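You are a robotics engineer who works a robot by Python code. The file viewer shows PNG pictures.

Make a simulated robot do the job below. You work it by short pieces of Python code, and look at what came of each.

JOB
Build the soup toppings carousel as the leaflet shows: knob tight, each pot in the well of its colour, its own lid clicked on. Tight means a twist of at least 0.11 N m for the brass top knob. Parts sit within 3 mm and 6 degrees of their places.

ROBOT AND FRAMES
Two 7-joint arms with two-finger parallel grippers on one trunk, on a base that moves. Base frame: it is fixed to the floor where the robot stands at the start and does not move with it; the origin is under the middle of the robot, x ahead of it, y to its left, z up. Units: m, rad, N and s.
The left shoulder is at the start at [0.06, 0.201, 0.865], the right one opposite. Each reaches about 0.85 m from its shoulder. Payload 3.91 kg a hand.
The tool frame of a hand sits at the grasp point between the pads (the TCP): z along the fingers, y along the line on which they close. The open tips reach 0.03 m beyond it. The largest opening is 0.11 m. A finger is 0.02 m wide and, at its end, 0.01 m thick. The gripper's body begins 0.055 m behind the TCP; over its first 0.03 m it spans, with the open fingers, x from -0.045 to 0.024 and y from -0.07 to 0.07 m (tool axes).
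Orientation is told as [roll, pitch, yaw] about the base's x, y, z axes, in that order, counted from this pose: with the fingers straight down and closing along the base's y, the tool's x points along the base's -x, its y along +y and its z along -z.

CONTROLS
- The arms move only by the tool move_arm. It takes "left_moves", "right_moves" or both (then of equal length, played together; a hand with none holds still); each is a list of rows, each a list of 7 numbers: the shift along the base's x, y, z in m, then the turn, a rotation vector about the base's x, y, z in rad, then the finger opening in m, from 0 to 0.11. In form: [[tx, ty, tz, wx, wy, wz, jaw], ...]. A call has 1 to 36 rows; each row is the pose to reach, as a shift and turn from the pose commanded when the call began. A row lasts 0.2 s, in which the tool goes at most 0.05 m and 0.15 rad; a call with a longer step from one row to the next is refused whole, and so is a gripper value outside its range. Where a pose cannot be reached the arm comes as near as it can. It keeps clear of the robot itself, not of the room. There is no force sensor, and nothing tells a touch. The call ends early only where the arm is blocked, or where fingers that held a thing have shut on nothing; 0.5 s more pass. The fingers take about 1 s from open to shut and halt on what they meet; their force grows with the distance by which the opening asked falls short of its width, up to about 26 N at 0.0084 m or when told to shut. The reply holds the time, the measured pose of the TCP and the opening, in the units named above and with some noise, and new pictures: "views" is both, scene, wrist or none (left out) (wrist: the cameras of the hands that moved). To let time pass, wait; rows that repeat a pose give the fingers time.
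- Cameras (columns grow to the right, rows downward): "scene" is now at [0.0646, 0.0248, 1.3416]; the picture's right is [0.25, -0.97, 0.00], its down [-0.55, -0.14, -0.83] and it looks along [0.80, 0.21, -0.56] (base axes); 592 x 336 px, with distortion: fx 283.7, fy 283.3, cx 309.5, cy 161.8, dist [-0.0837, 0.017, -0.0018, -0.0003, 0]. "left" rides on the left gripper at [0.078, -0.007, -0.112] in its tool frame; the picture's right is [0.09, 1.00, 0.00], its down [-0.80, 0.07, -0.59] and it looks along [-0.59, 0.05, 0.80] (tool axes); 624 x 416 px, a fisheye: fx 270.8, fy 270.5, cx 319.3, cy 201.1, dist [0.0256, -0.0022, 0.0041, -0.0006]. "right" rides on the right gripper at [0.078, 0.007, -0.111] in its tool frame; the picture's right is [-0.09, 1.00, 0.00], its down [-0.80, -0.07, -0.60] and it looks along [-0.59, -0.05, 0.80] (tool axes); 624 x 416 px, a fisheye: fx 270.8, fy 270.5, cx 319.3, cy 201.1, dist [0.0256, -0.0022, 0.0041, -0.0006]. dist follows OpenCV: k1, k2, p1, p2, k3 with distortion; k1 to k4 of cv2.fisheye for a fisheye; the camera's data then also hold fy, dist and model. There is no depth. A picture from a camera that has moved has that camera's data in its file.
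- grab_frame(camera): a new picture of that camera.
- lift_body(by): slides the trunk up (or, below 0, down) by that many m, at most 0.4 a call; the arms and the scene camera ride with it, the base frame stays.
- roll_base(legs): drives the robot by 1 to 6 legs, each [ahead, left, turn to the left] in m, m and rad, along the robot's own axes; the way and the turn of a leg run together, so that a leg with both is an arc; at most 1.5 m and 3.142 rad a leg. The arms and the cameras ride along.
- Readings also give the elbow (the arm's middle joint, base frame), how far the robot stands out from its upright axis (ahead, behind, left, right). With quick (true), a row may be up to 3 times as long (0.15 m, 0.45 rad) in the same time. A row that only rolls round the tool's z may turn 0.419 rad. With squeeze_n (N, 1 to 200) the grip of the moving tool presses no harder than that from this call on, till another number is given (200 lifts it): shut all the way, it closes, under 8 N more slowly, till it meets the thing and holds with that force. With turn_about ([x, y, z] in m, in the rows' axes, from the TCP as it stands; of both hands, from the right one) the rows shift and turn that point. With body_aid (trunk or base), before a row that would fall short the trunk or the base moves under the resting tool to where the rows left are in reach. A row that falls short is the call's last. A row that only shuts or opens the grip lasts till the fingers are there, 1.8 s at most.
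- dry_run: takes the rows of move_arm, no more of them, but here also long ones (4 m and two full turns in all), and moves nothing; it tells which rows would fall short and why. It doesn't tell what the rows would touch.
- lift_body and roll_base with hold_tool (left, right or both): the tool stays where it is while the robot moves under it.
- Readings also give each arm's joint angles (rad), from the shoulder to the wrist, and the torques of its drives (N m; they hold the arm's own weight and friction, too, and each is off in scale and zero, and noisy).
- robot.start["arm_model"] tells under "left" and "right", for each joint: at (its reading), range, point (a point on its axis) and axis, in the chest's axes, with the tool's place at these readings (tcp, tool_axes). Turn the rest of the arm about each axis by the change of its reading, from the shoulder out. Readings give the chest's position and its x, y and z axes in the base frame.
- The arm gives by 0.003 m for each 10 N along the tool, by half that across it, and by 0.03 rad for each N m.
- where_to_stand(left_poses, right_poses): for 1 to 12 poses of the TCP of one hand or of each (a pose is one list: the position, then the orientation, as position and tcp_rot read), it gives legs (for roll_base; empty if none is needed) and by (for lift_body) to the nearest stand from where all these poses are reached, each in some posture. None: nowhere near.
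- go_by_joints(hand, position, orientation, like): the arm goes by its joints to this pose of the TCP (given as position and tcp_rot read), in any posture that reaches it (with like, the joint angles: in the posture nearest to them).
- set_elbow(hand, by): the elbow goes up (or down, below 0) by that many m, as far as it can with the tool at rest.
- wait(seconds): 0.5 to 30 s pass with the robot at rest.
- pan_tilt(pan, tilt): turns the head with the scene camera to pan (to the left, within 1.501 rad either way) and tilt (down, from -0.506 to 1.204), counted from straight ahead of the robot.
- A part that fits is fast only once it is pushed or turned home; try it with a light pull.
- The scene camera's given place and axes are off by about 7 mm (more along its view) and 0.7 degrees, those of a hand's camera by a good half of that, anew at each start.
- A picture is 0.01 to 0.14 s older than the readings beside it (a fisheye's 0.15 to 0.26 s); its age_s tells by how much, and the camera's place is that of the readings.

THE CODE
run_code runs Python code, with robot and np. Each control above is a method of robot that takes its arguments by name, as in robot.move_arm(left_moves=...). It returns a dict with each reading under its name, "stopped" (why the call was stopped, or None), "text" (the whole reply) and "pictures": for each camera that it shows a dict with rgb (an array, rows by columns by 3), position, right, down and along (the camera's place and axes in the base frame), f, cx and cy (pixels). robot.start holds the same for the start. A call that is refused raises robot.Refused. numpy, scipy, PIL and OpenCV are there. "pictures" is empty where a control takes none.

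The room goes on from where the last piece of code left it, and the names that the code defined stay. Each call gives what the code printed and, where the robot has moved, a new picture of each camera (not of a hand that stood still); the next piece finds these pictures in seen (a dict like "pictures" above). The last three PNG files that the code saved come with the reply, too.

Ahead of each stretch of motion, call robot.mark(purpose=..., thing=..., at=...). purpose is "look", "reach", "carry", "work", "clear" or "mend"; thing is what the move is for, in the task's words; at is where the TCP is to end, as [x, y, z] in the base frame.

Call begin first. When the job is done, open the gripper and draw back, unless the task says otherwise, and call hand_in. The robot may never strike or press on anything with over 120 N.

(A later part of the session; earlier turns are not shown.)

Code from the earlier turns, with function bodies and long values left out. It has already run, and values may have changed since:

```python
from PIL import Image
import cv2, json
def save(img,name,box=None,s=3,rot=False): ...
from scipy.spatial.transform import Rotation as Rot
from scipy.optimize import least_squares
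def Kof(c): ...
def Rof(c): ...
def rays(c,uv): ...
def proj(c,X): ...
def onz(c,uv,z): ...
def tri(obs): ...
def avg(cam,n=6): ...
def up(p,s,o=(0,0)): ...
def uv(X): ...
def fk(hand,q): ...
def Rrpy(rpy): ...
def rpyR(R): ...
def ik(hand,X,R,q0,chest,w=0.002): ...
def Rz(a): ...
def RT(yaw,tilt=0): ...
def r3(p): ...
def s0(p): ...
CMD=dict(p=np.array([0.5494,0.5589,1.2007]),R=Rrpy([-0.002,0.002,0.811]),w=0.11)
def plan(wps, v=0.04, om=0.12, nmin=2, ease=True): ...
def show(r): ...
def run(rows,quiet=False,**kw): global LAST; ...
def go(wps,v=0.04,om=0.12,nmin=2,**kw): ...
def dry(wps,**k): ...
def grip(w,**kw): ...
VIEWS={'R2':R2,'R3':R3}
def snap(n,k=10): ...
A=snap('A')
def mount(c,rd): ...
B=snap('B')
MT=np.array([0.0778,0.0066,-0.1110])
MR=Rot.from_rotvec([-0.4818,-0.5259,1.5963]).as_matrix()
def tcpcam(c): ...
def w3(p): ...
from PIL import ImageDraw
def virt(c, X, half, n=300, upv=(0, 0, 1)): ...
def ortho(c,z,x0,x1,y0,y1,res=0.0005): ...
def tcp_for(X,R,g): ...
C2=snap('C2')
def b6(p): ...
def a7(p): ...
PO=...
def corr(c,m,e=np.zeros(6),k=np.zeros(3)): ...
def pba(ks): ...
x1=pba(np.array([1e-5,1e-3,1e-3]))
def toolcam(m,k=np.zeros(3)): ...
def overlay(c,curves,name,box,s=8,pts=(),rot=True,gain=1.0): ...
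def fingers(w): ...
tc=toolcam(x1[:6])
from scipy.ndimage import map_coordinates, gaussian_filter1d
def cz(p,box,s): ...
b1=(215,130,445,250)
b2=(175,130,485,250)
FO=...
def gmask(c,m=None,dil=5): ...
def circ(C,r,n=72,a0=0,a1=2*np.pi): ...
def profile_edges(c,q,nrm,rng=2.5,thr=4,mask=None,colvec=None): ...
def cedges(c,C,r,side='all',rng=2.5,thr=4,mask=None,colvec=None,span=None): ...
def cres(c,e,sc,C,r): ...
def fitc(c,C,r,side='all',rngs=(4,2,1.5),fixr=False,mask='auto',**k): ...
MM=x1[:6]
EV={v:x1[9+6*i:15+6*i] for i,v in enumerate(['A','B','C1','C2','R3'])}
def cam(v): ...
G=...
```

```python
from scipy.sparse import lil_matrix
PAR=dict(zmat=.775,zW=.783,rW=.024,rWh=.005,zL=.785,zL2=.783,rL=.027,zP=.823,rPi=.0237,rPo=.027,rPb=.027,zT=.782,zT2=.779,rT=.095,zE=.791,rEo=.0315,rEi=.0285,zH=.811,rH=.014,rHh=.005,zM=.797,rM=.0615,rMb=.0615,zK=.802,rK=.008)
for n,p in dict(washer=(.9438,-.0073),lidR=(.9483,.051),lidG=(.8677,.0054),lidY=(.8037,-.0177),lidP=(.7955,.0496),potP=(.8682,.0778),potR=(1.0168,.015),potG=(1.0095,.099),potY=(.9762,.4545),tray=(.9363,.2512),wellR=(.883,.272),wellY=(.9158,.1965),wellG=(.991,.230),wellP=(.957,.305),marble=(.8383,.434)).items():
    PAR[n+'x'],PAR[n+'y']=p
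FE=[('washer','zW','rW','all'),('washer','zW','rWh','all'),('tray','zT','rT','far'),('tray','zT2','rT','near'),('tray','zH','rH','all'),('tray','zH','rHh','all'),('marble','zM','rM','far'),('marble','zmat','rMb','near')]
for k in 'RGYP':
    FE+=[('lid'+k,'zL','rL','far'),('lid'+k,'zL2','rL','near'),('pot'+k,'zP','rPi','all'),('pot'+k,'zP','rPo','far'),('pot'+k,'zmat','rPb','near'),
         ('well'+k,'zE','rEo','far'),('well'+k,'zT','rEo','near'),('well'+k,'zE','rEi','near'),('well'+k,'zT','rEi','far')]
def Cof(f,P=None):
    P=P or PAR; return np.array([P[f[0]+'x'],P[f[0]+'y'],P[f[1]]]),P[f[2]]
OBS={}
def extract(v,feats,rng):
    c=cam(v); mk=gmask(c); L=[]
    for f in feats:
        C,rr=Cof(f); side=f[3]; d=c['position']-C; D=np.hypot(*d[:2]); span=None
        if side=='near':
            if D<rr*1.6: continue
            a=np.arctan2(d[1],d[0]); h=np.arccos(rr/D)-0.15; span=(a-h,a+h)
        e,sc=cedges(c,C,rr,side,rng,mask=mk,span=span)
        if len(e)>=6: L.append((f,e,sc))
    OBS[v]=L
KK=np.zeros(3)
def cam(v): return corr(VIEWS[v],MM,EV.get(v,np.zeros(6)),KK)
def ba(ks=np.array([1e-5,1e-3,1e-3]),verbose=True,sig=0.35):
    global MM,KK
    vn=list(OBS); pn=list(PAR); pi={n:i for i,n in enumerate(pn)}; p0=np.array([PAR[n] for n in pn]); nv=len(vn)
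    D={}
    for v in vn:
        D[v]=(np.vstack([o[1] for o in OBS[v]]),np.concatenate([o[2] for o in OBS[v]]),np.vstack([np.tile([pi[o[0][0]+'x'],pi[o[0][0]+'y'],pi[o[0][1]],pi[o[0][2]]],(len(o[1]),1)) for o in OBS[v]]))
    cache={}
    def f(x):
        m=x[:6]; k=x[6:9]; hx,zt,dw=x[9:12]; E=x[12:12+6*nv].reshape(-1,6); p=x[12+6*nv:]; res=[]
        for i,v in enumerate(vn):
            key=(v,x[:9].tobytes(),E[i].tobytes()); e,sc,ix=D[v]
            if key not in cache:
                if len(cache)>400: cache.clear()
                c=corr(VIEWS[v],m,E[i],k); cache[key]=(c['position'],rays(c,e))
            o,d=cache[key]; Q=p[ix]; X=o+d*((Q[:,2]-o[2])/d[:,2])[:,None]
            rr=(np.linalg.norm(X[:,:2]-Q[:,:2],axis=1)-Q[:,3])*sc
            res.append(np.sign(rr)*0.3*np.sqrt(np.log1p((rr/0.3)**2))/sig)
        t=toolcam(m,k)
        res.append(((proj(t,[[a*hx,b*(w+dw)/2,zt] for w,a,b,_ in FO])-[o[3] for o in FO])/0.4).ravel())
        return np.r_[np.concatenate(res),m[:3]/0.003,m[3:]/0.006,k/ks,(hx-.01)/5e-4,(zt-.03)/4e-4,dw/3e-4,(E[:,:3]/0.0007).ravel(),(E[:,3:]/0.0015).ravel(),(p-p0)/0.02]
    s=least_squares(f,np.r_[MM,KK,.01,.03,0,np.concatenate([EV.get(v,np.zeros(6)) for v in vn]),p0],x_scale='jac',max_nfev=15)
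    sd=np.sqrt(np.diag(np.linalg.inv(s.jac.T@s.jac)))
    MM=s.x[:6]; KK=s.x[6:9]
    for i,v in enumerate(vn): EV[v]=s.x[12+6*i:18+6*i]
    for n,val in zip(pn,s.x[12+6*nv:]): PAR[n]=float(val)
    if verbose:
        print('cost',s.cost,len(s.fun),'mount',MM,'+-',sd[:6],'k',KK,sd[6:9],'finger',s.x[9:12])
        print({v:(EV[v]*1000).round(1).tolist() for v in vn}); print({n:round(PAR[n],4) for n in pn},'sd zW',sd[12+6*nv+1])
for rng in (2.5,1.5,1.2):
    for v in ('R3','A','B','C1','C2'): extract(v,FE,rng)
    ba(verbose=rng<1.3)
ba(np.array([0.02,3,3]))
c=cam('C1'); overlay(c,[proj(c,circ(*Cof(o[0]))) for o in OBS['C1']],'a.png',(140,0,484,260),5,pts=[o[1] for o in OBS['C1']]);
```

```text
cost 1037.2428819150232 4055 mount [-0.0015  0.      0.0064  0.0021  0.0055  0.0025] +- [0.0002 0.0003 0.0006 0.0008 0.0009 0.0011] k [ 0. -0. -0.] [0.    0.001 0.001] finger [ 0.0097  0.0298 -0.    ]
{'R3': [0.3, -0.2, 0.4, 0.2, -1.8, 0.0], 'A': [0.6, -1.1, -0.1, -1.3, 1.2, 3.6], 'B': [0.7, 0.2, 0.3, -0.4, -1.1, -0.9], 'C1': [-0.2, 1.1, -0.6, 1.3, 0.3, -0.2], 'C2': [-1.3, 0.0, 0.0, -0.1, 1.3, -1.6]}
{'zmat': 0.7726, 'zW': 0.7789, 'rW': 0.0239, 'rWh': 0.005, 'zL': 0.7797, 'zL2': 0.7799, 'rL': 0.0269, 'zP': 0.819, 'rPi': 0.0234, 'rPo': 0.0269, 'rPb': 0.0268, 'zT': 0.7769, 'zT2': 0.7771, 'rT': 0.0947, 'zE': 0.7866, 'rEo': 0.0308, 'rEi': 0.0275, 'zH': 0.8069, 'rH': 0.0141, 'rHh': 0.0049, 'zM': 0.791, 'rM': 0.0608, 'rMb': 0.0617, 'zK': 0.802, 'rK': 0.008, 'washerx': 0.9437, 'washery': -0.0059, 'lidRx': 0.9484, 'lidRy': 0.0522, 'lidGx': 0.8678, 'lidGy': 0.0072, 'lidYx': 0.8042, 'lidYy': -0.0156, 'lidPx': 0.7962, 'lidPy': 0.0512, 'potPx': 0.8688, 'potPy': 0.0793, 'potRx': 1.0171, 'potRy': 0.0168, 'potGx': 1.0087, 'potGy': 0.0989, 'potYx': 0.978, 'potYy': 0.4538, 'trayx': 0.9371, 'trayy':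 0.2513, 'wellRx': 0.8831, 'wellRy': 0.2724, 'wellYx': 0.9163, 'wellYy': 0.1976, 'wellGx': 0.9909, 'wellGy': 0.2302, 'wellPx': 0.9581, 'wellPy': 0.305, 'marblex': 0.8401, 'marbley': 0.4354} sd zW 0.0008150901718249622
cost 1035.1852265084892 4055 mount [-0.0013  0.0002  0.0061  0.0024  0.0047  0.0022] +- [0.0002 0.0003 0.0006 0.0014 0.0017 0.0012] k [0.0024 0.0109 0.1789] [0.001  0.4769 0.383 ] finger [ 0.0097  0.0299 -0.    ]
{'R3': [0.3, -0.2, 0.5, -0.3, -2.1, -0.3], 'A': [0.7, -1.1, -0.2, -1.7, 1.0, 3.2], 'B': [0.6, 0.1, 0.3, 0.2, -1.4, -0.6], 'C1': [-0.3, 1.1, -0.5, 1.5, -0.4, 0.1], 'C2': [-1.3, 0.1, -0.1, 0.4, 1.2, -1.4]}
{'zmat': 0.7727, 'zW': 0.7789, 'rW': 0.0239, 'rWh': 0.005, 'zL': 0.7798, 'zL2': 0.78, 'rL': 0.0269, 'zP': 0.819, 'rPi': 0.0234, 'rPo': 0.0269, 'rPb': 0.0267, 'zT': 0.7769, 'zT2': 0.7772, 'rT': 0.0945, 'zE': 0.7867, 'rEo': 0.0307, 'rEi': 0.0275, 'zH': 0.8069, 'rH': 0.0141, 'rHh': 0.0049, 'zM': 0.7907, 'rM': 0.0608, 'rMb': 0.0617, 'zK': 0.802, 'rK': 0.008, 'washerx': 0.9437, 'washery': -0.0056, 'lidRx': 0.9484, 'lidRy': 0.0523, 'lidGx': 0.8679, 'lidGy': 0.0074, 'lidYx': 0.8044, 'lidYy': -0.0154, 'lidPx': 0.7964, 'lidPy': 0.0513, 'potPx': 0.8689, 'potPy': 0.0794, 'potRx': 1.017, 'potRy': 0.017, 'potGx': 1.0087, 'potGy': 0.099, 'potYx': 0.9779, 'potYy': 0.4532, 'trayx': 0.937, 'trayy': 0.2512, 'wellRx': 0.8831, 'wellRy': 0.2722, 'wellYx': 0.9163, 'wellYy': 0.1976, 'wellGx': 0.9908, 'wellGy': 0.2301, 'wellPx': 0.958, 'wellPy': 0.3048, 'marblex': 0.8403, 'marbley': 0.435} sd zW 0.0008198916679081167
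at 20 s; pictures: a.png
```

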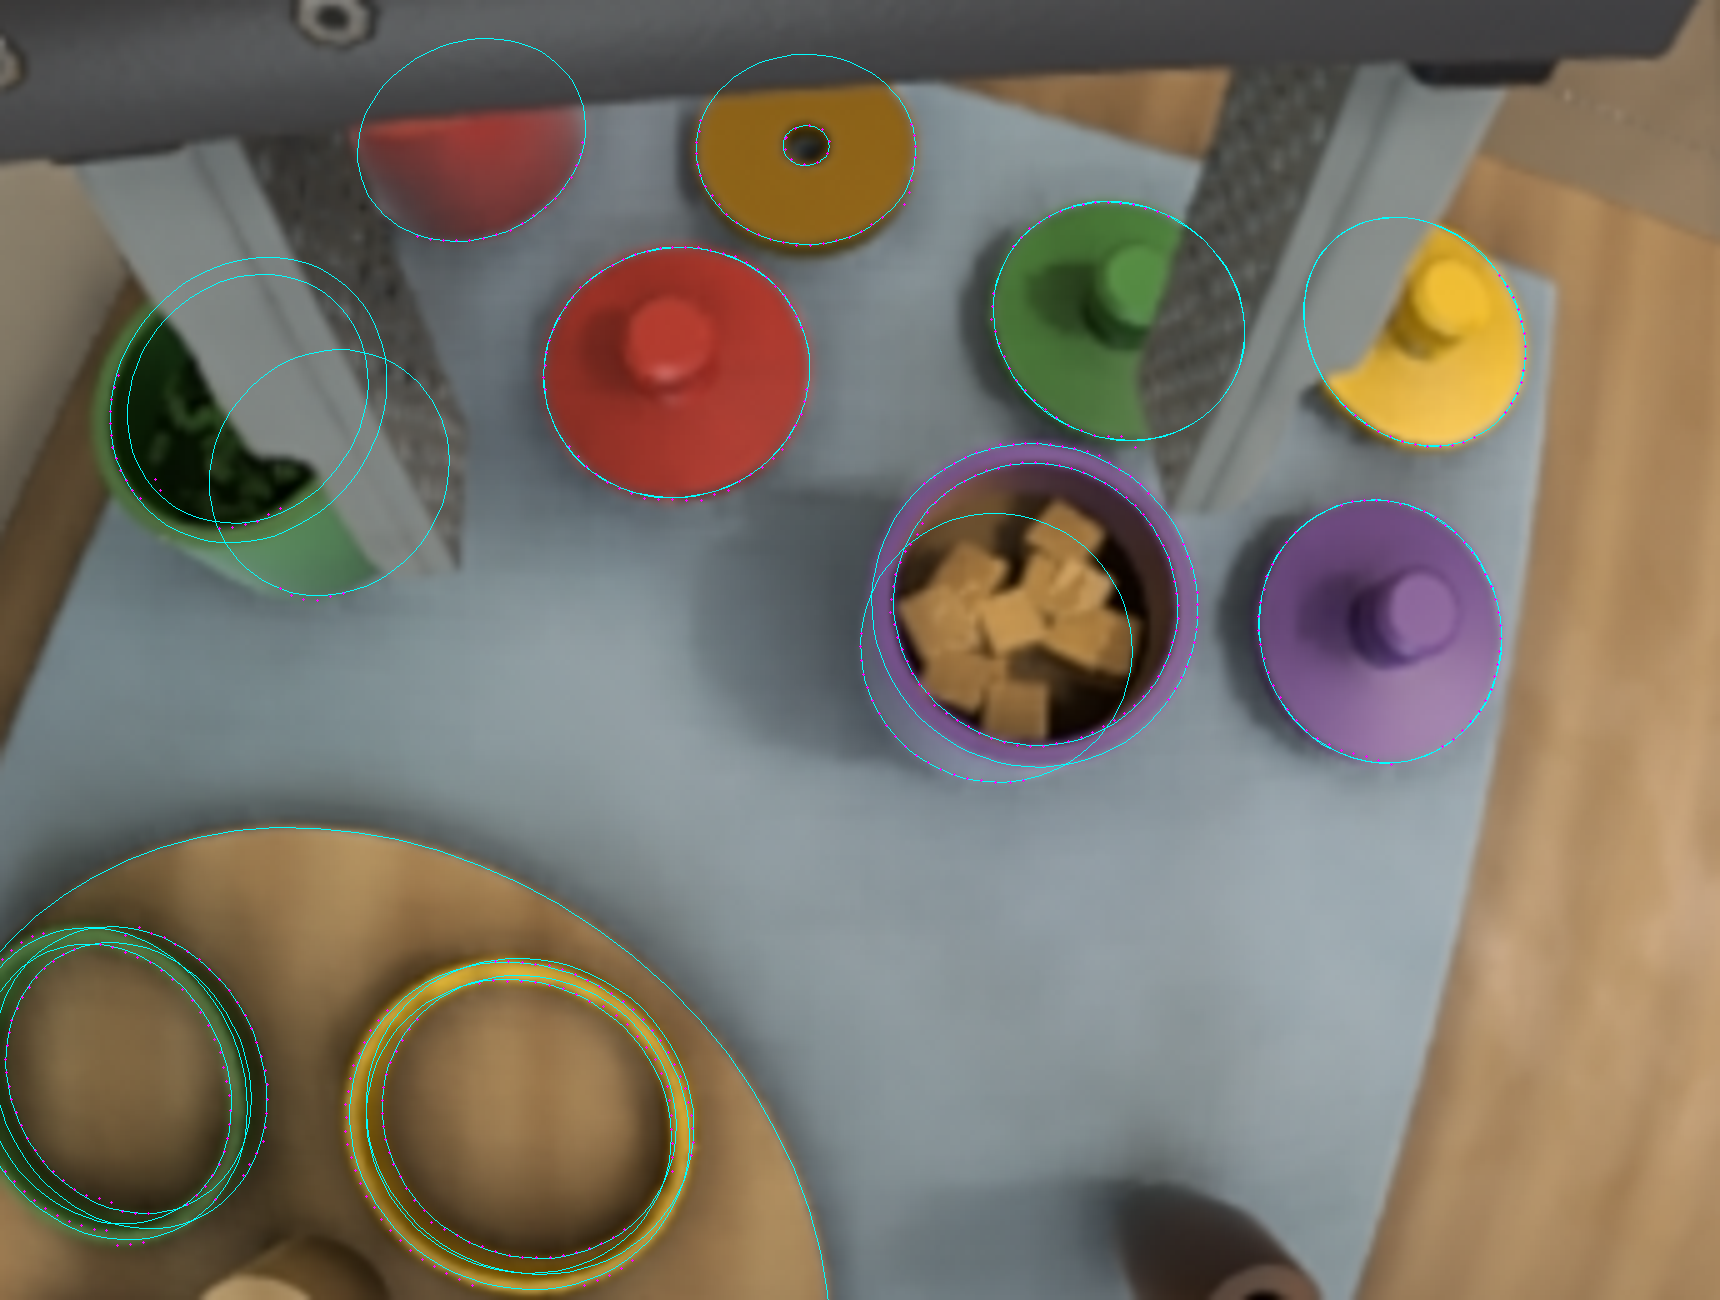

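```python
KK=np.zeros(3)
for k in 'RGYP': PAR['zP'+k]=PAR['zP']
PAR['zPG']+=0.005; PAR['potGx']+=0.001; PAR['zPR']+=0.002; PAR['zPY']+=0.002; del PAR['zP']
FE=[(f[0],'zP'+f[0][-1],f[2],f[3]) if f[1]=='zP' else f for f in FE]
for rng in (2,1.5,1.2):
    for v in ('R3','A','B','C1','C2'): extract(v,FE,rng)
    ba(verbose=rng<1.3)
def truetcp(v):
    c=cam(v); t=toolcam(MM); R=Rof(c)@Rof(t).T; return c['position']-R@t['position'],R
def cmp(v):
    p,R=truetcp(v); c=VIEWS[v]
    print(v,'true-cmd',((p-c['cmd']['p'])*1000).round(1),(Rot.from_matrix(R@c['cmd']['R'].T).as_rotvec()*1000).round(1),'true-read',((p-c['rd']['right_position'])*1000).round(1),'true-cam',((p-tcpcam(c)[0])*1000).round(1))
for v in ('A','B','C1','C2'): cmp(v)
c=cam('C2'); overlay(c,[proj(c,circ(*Cof(o[0]))) for o in OBS['C2']]+[proj(toolcam(MM),f) for f in fingers(0.061)],'a.png',(120,0,464,260),5,pts=[o[1] for o in OBS['C2']]);
c=cam('A'); overlay(c,[proj(c,circ(*Cof(o[0]))) for o in OBS['A']],'b.png',(30,0,290,230),6,pts=[o[1] for o in OBS['A']]);
```

```text
cost 971.9776045925262 4101 mount [-0.0015  0.      0.0064  0.002   0.0055  0.0024] +- [0.0002 0.0003 0.0006 0.0008 0.0009 0.0011] k [0. 0. 0.] [0.    0.001 0.001] finger [ 0.0097  0.0298 -0.    ]
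{'R3': [0.2, -0.1, 0.4, 0.0, -1.7, 0.1], 'A': [0.6, -1.1, -0.2, -1.4, 1.3, 3.5], 'B': [0.6, 0.2, 0.3, -0.6, -1.3, -0.9], 'C1': [-0.2, 1.1, -0.6, 1.2, 0.2, -0.3], 'C2': [-1.3, -0.0, 0.0, -0.4, 1.0, -1.6]}
{'zmat': 0.7727, 'zW': 0.7789, 'rW': 0.0239, 'rWh': 0.005, 'zL': 0.7797, 'zL2': 0.7799, 'rL': 0.0269, 'rPi': 0.0234, 'rPo': 0.0269, 'rPb': 0.0267, 'zT': 0.7768, 'zT2': 0.7771, 'rT': 0.0947, 'zE': 0.7865, 'rEo': 0.0308, 'rEi': 0.0276, 'zH': 0.8068, 'rH': 0.0141, 'rHh': 0.0049, 'zM': 0.7909, 'rM': 0.0608, 'rMb': 0.0618, 'zK': 0.802, 'rK': 0.008, 'washerx': 0.9438, 'washery': -0.006, 'lidRx': 0.9484, 'lidRy': 0.0521, 'lidGx': 0.8679, 'lidGy': 0.0071, 'lidYx': 0.8043, 'lidYy': -0.0157, 'lidPx': 0.7962, 'lidPy': 0.0512, 'potPx': 0.8688, 'potPy': 0.0793, 'potRx': 1.0171, 'potRy': 0.0167, 'potGx': 1.0115, 'potGy': 0.1012, 'potYx': 0.9779, 'potYy': 0.4537, 'trayx': 0.9371, 'trayy': 0.2513, 'wellRx': 0.8831, 'wellRy': 0.2724, 'wellYx': 0.9163, 'wellYy': 0.1976, 'wellGx': 0.991, 'wellGy': 0.2302, 'wellPx': 0.9581, 'wellPy': 0.305, 'marblex': 0.8401, 'marbley': 0.4354, 'zPR': 0.8192, 'zPG': 0.8192, 'zPY': 0.8191, 'zPP': 0.819} sd zW 0.0008131507682755086
A true-cmd [ 0.3 -1.9 -1.7] [-2.8  1.9  0.4] true-read [1.4 0.3 0.3] true-cam [ 0.4 -1.  -0.3]
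B true-cmd [ 1.7 -0.7 -1.3] [-2.8 -3.2 -0.9] true-read [-0.6 -0.8  0.7] true-cam [0.8 0.1 0.4]
C1 true-cmd [ 1.8 -0.2 -0.2] [ 0.4  1.3 -3.5] true-read [-0.6  0.7 -0.3] true-cam [-0.2  1.2 -0.6]
C2 true-cmd [ 0.   0.  -0.7] [ 0.1  3.  -2.8] true-read [ 0.5  1.1 -1.3] true-cam [-1.4 -0.   0.1]
at 20 s; pictures: a.png, b.png
```

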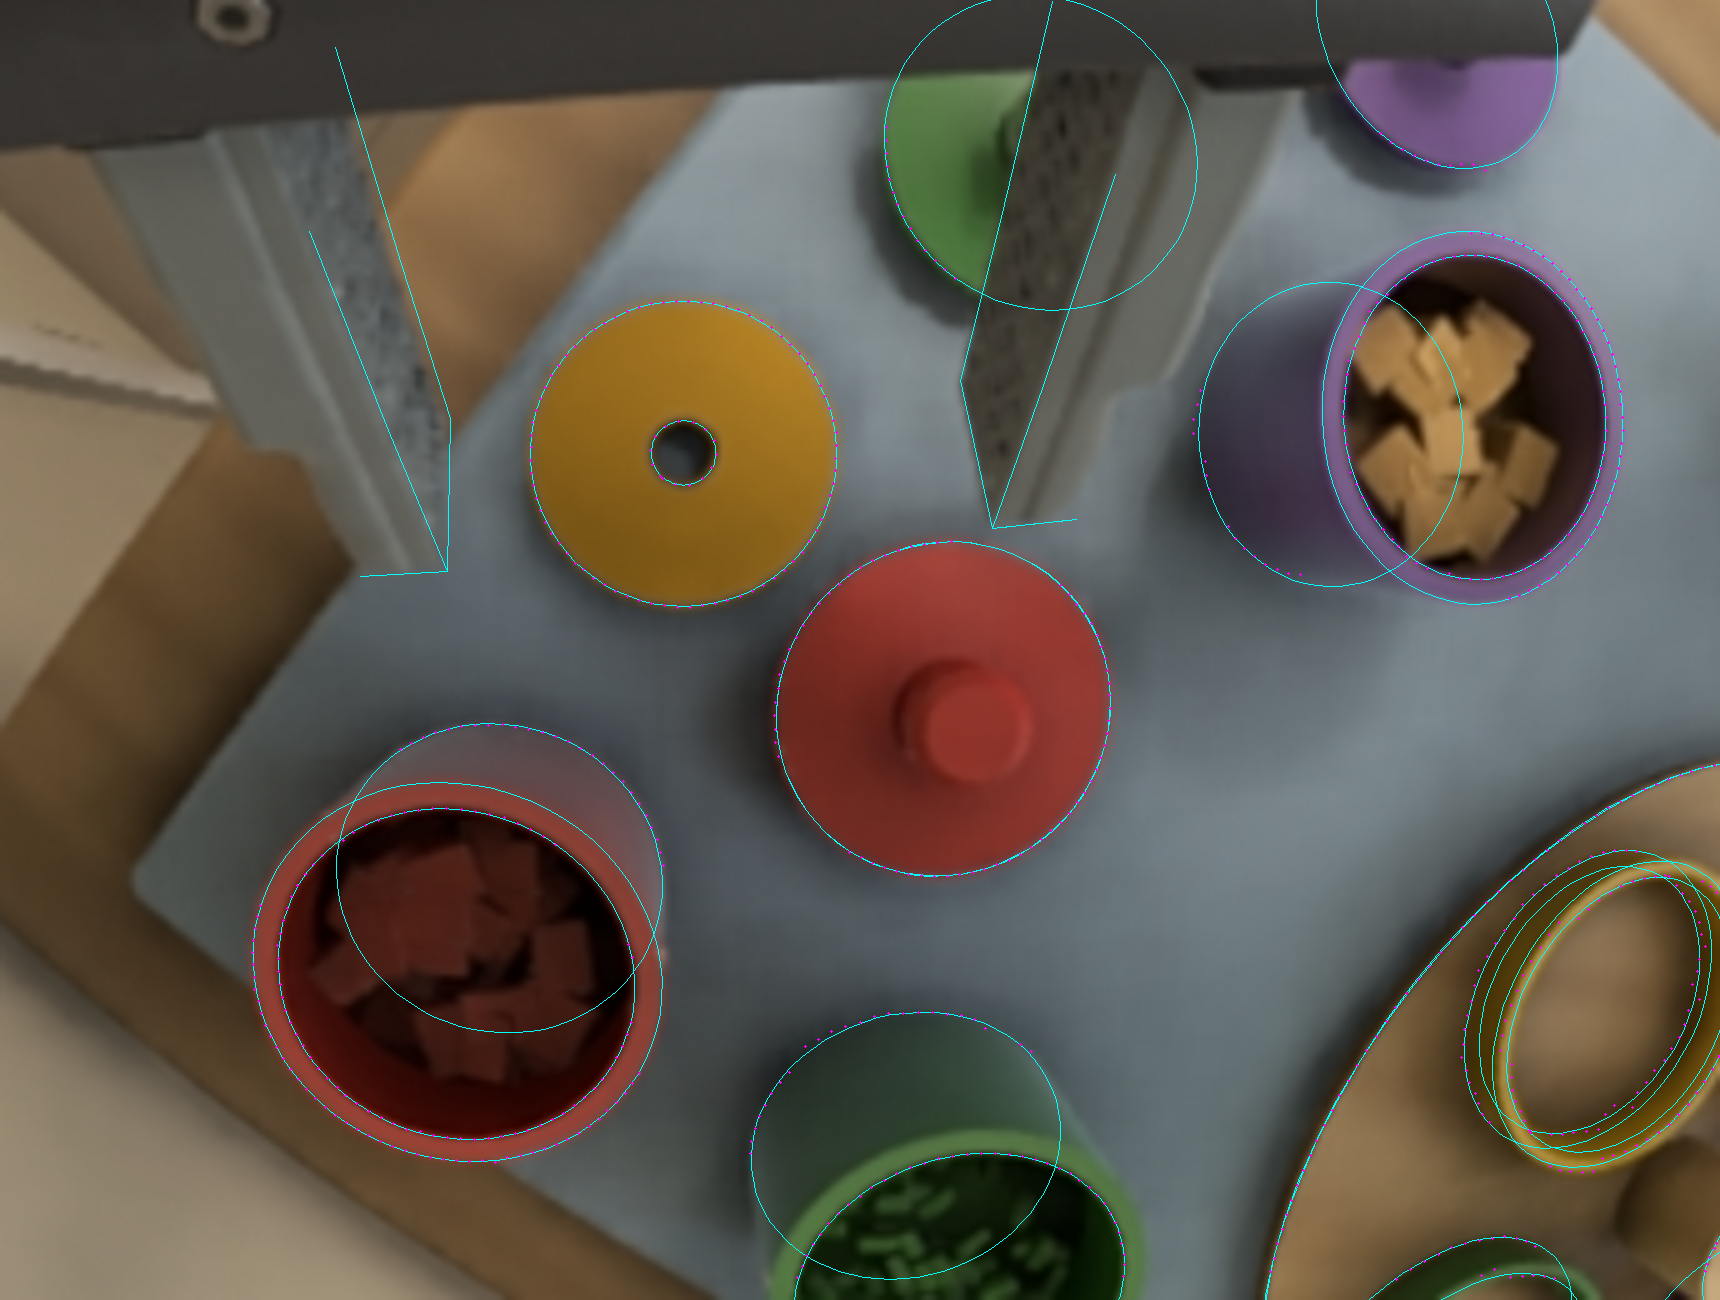

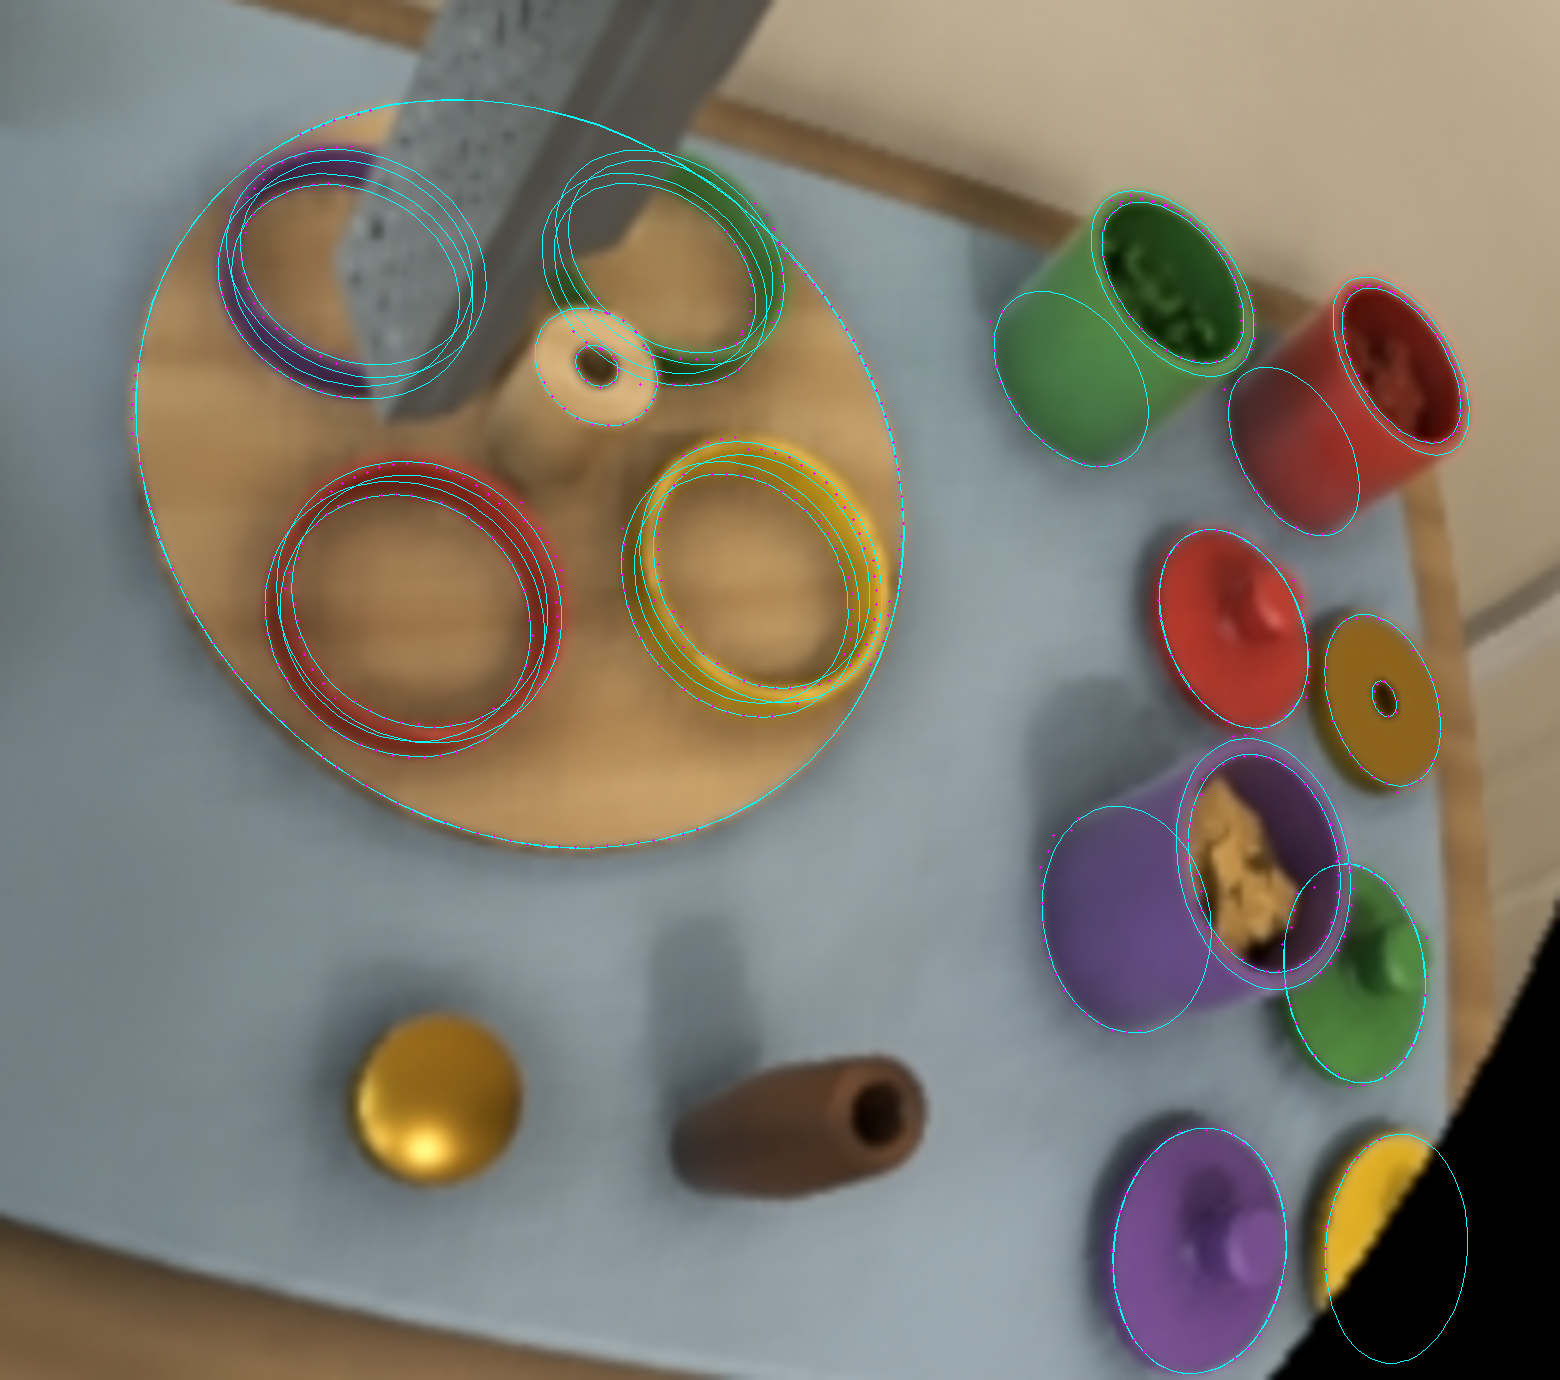

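```python
def localize(v,feats,rngs=(4,2,1.2),quiet=False):
    EV.setdefault(v,np.zeros(6))
    for rng in rngs:
        extract(v,feats,rng); L=OBS[v]
        def f(e):
            c=corr(VIEWS[v],MM,e,KK); rr=np.concatenate([cres(c,o[1],o[2],*Cof(o[0])) for o in L])
            return np.r_[np.sign(rr)*0.3*np.sqrt(np.log1p((rr/0.3)**2))/0.35,e[:3]/0.001,e[3:]/0.002]
        s=least_squares(f,EV[v],x_scale=1e-3); EV[v]=s.x
    if not quiet: print(v,'n',len(s.fun),'cost/n',round(s.cost/len(s.fun),3),'e',(s.x*1000).round(1)); cmp(v)
def XY(n,z=0): return np.array([PAR[n+'x'],PAR[n+'y'],z])
RW=RT(-2.216,-0.49); gW=np.array([-0.0075,0,0.0298])
pW=tcp_for(XY('washer',0.7745),RW,gW); print(pW)
robot.mark(purpose='reach',thing='brass washer',at=pW.tolist())
go([(pW+[0,0,0.03],RW,0.058),(pW+[0,0,0.005],RW,0.058)],v=0.02)
C3=snap('C3'); localize('C3',FE)
p,R=truetcp('C3'); print('to go',(pW-p)*1000)
c=cam('C3'); overlay(c,[proj(c,circ(*Cof(o[0]))) for o in OBS['C3']],'a.png',(120,0,464,260),4,pts=[o[1] for o in OBS['C3']]);
```

```text
[ 0.9393 -0.0119  0.8043]
stop None | t 21.6 | cmd [ 0.9393 -0.0119  0.8093] [ 0.     0.49  -2.216] 
   pos [0.9416, -0.0144, 0.8074] [-0.003, 0.487, -2.218] w 0.058 
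   q [0.927, 0.74, -0.705, 1.119, 0.979, 1.187, 1.246] tq [-1.68, -17.03, -1.95, -5.3, 0.33, 0.27, 0.02] elbow [0.6797, 0.0932, 1.1398]
C3 n 700 cost/n 0.204 e [-0.2  0.3  1.1 -0.3 -0.1  0.3]
C3 true-cmd [ 1.5 -0.5 -0.5] [-0.3  5.1 -1.5] true-read [-0.8  2.   1.4] true-cam [-0.2  0.2  1.1]
to go [-1.4594  0.5153 -4.5048]
at 22 s; pictures: scene, right, a.png
```

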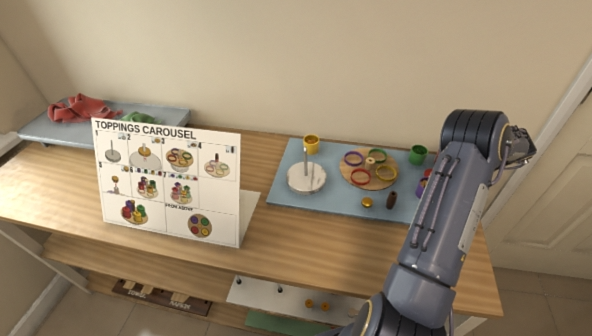

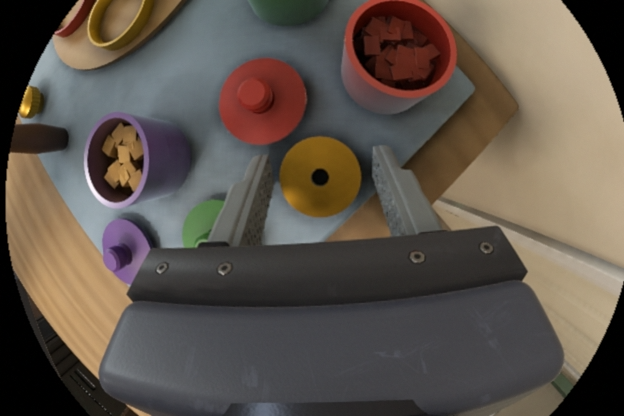

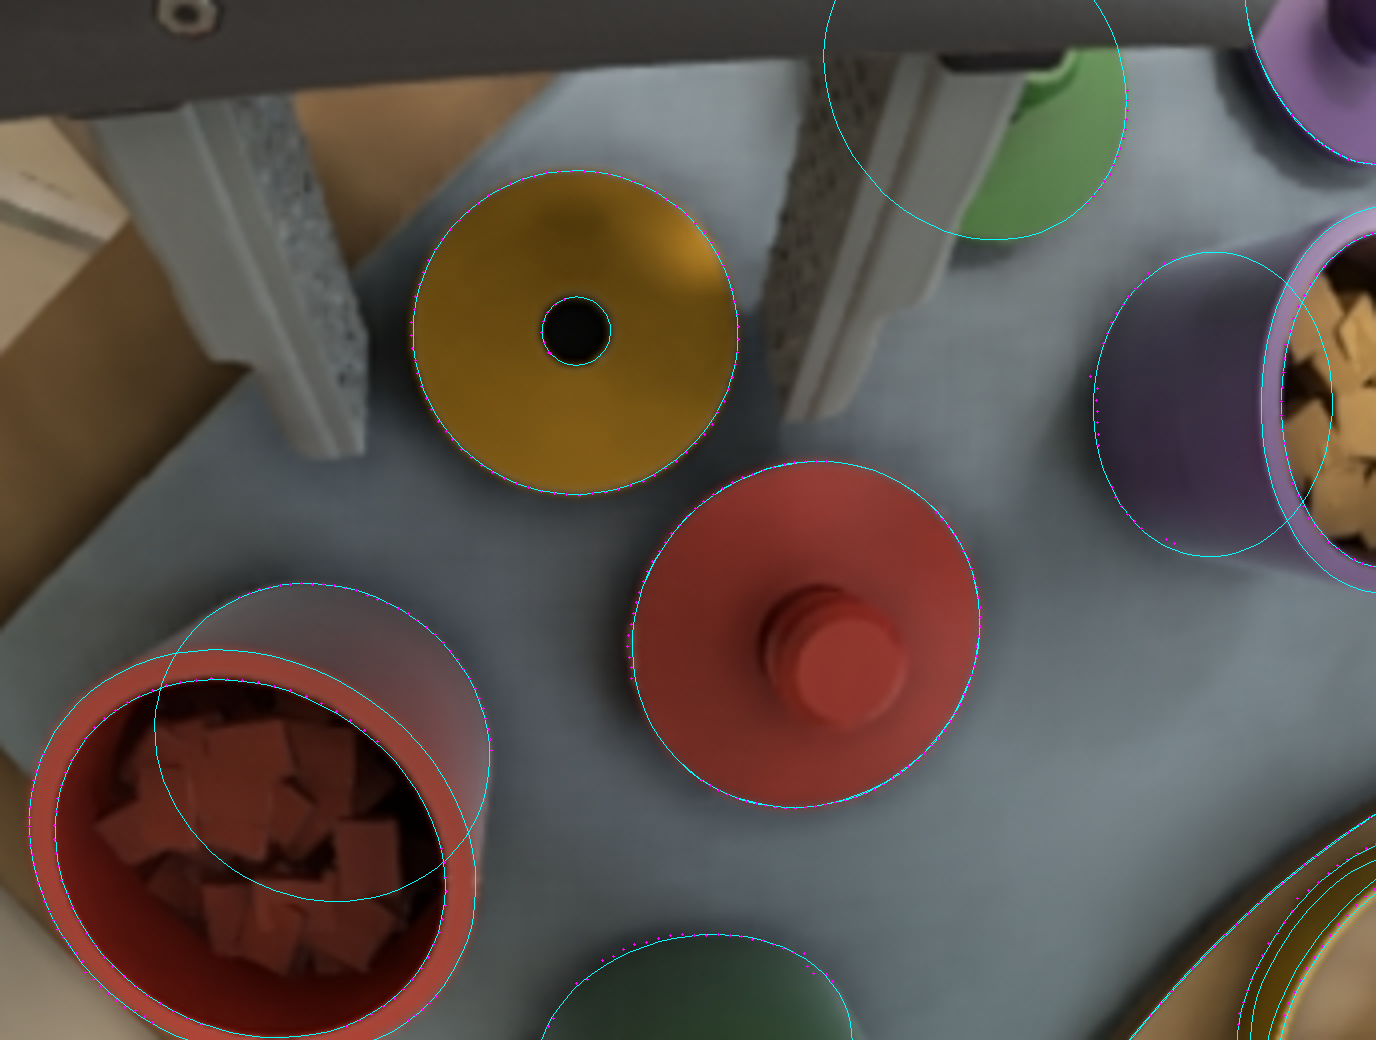

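```python
go([(CMD['p']+(pW-p)+[0,0,-0.0001],None,0.055)],nmin=2)
grip(0.036,squeeze_n=20)
C4=snap('C4'); FE2=[f for f in FE if f[0]!='washer']; localize('C4',FE2)
p,R=truetcp('C4'); print('to go',(pW-p)*1000)
f=fitc(cam('C4'),XY('washer',PAR['zW']),PAR['rW']); print(f['C'],f['r'],f['rms']); hW=R.T@(f['C']-p); print('washer top in tool',hW)
save(C4,'a.png',(220,100,420,250),6,True)
```

```text
stop None | t 22.5 | cmd [ 0.9378 -0.0114  0.8047] [ 0.     0.49  -2.216] 
   pos [0.9403, -0.0128, 0.805] [0.001, 0.492, -2.217] w 0.0553 
   q [0.927, 0.738, -0.7, 1.133, 0.984, 1.178, 1.232] tq [-1.03, -16.37, -1.97, -4.23, 0.06, 0.17, -0.01] elbow [0.68, 0.0931, 1.1374]
stop None | t 23.3 | cmd [ 0.9378 -0.0114  0.8047] [ 0.     0.49  -2.216] 
   pos [0.9391, -0.0137, 0.8053] [0.001, 0.492, -2.217] w 0.0478 
   q [0.925, 0.735, -0.7, 1.138, 0.983, 1.175, 1.23] tq [-2.19, -16.33, -1.86, -5.21, 0.27, 0.29, 0.04] elbow [0.6777, 0.0965, 1.1395]
C4 n 590 cost/n 0.201 e [ 0.8  0.6  0.3  0.5 -1.8  0.5]
C4 true-cmd [ 1.1 -0.4  0.5] [ 1.8  0.4 -1.2] true-read [-0.1  1.9 -0.1] true-cam [1.  0.6 0.3]
to go [ 0.3375 -0.0897 -0.8482]
[ 0.9439 -0.0058  0.7789] 0.023980355256044854 0.09028141491497808
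washer top in tool [-0.0056  0.0004  0.0268]
at 23 s; pictures: scene, right, a.png
```

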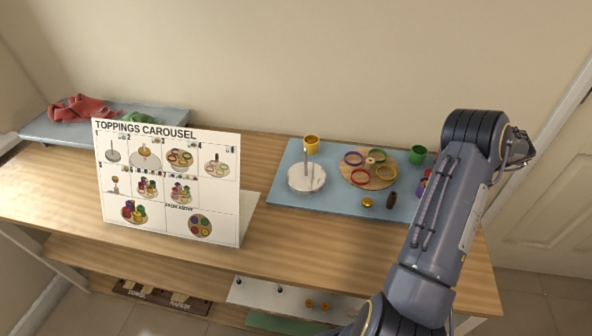

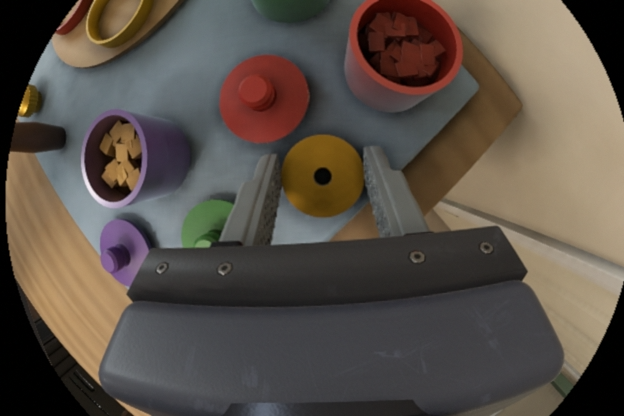

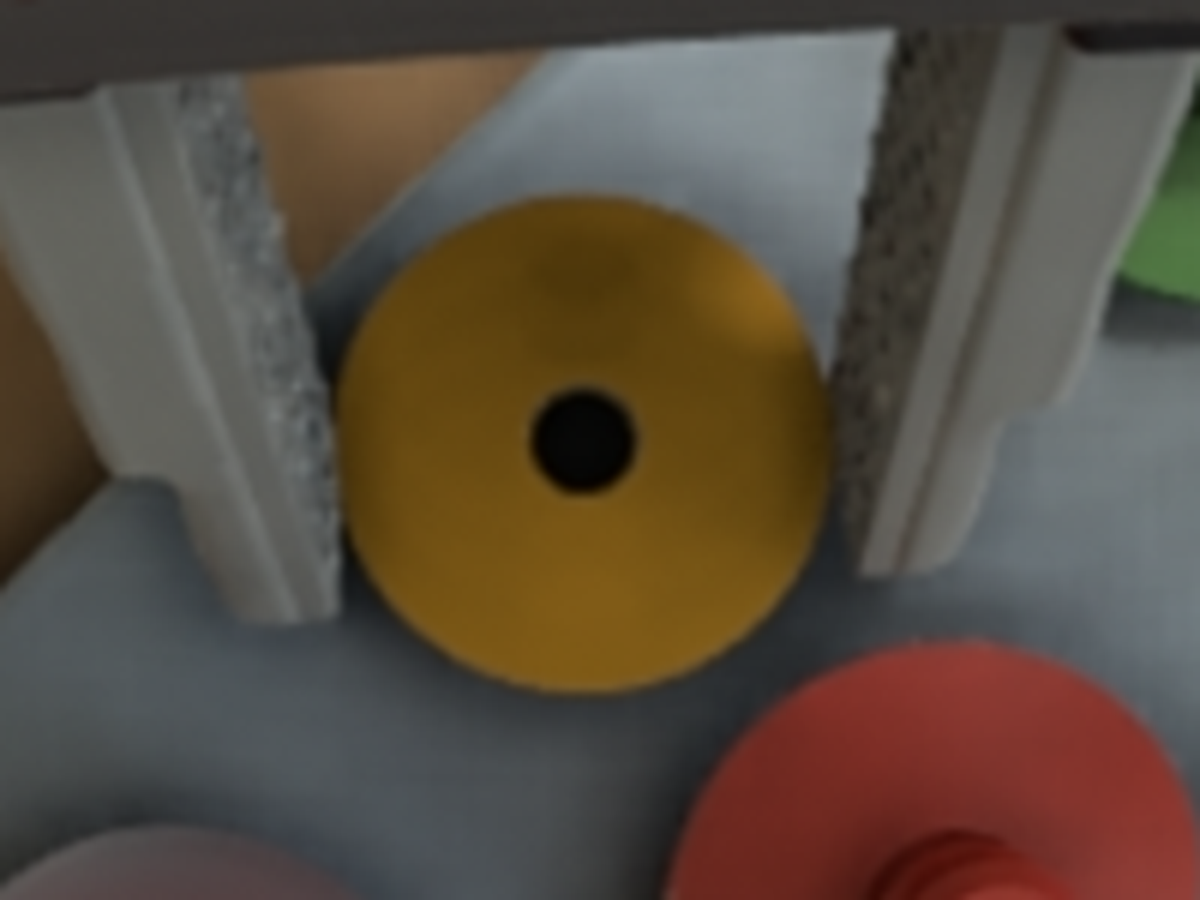

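```python
print('tip',tri([(cam(v),q) for v,q in PO['tip'].items()]),'foot',tri([(cam(v),q) for v,q in PO['foot'].items()]),onz(cam('A'),PO['foot']['A'],PAR['zM']))
print('sleeve',tri([(cam(v),q) for v,q in PO['sleeve'].items()]))
RP=RT(-1.75,-0.49); pTop=tcp_for(XY('marble',0.935),RP,hW)
robot.mark(purpose='carry',thing='brass washer onto the post',at=tcp_for(XY('marble',0.798),RP,hW).tolist())
go([(CMD['p']+[0,0,0.035],None,None)],v=0.015)
C5=snap('C5'); save(np.hstack([C4['rgb'][100:250,240:400],C5['rgb'][100:250,240:400]]),'a.png',None,5,True)
dry([(CMD['p']+[-0.005,0.02,0.07],RT(-2.15,-0.49),None),(pTop+[0.01,-0.10,0.005],RT(-1.85,-0.49),None),(pTop,RP,None)])
```

```text
tip (array([0.8415, 0.4359, 0.9073]), [0.0006, 0.0006]) foot (array([0.8401, 0.4344, 0.7958]), [0.0006, 0.0002, 0.0004]) [[0.8413 0.4356 0.7909]]
sleeve (array([0.797 , 0.1771, 0.8306]), [0.0002, 0.0002, 0.0001])
stop None | t 24.8 | cmd [ 0.9378 -0.0114  0.8397] [ 0.     0.49  -2.216] 
   pos [0.9385, -0.0129, 0.8389] [-0.001, 0.492, -2.217] w 0.0475 
   q [0.902, 0.681, -0.721, 1.126, 0.942, 1.223, 1.279] tq [-1.39, -17.53, -1.88, -5.27, 0.43, 0.39, -0.04] elbow [0.6699, 0.0976, 1.1527]
15 rows: every row is in reach
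at 25 s; pictures: scene, right, a.png
```

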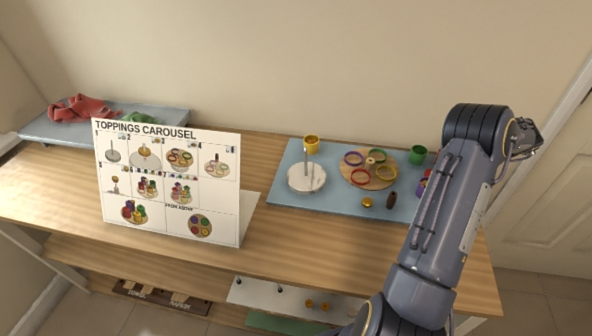

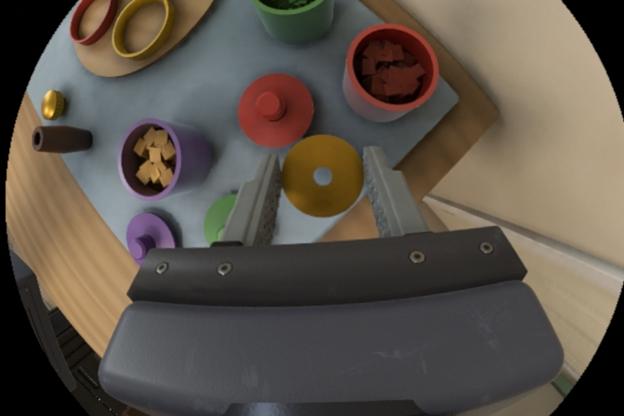

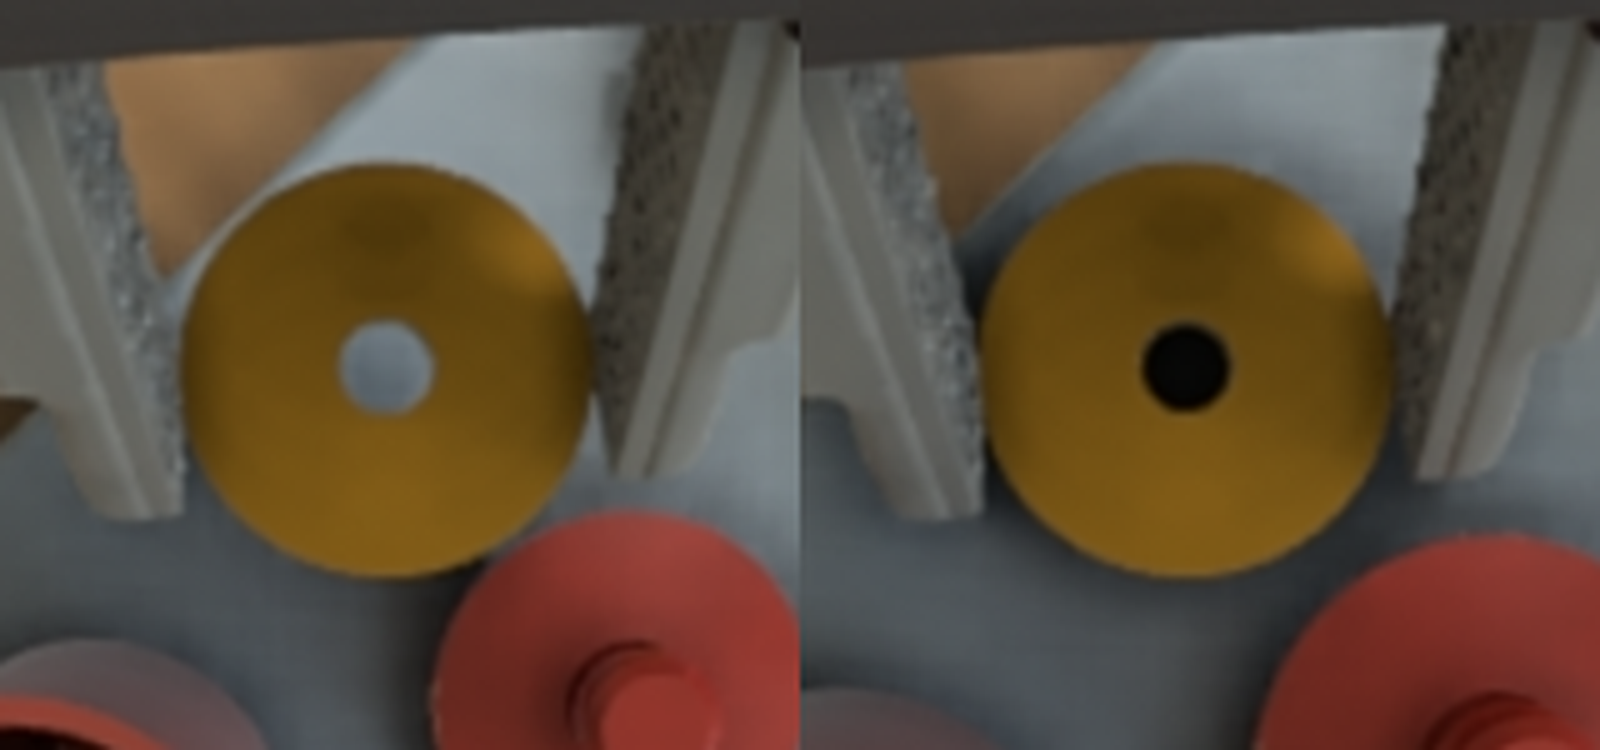

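```python
go([(CMD['p']+[-0.005,0.02,0.07],RT(-2.15,-0.49),None),(pTop+[0.02,-0.14,0.0],RT(-1.85,-0.49),None),(pTop+[0.0,-0.04,-0.005],RP,None)],v=0.035)
D1=snap('D1'); localize('D1',FE2); SD1=avg('scene')
c=cam('D1'); overlay(c,[proj(c,circ(*Cof(o[0]))) for o in OBS['D1']]+[proj(c,circ(XY('marble',0.907),0.0025))],'a.png',(160,0,564,260),4,pts=[o[1] for o in OBS['D1']]);
```

```text
stop None | t 29.1 | cmd [0.8384 0.3879 0.9563] [-0.    0.49 -1.75] 
   pos [0.8388, 0.387, 0.957] [-0.002, 0.487, -1.755] w 0.0478 
   q [-0.11, 0.368, -0.656, 1.524, 0.424, 0.96, 1.841] tq [-3.68, -9.96, 0.6, -6.22, 0.33, -0.16, 0.0] elbow [0.5527, 0.1944, 1.2677]
D1 n 211 cost/n 0.203 e [-0.8 -0.5 -1.1 -1.7 -0.1  1.5]
D1 true-cmd [ 0.9 -0.2 -0.1] [-4.2  1.7 -2.3] true-read [ 0.5  0.7 -0.8] true-cam [-0.8 -0.7 -1.1]
at 29 s; pictures: scene, right, a.png
```

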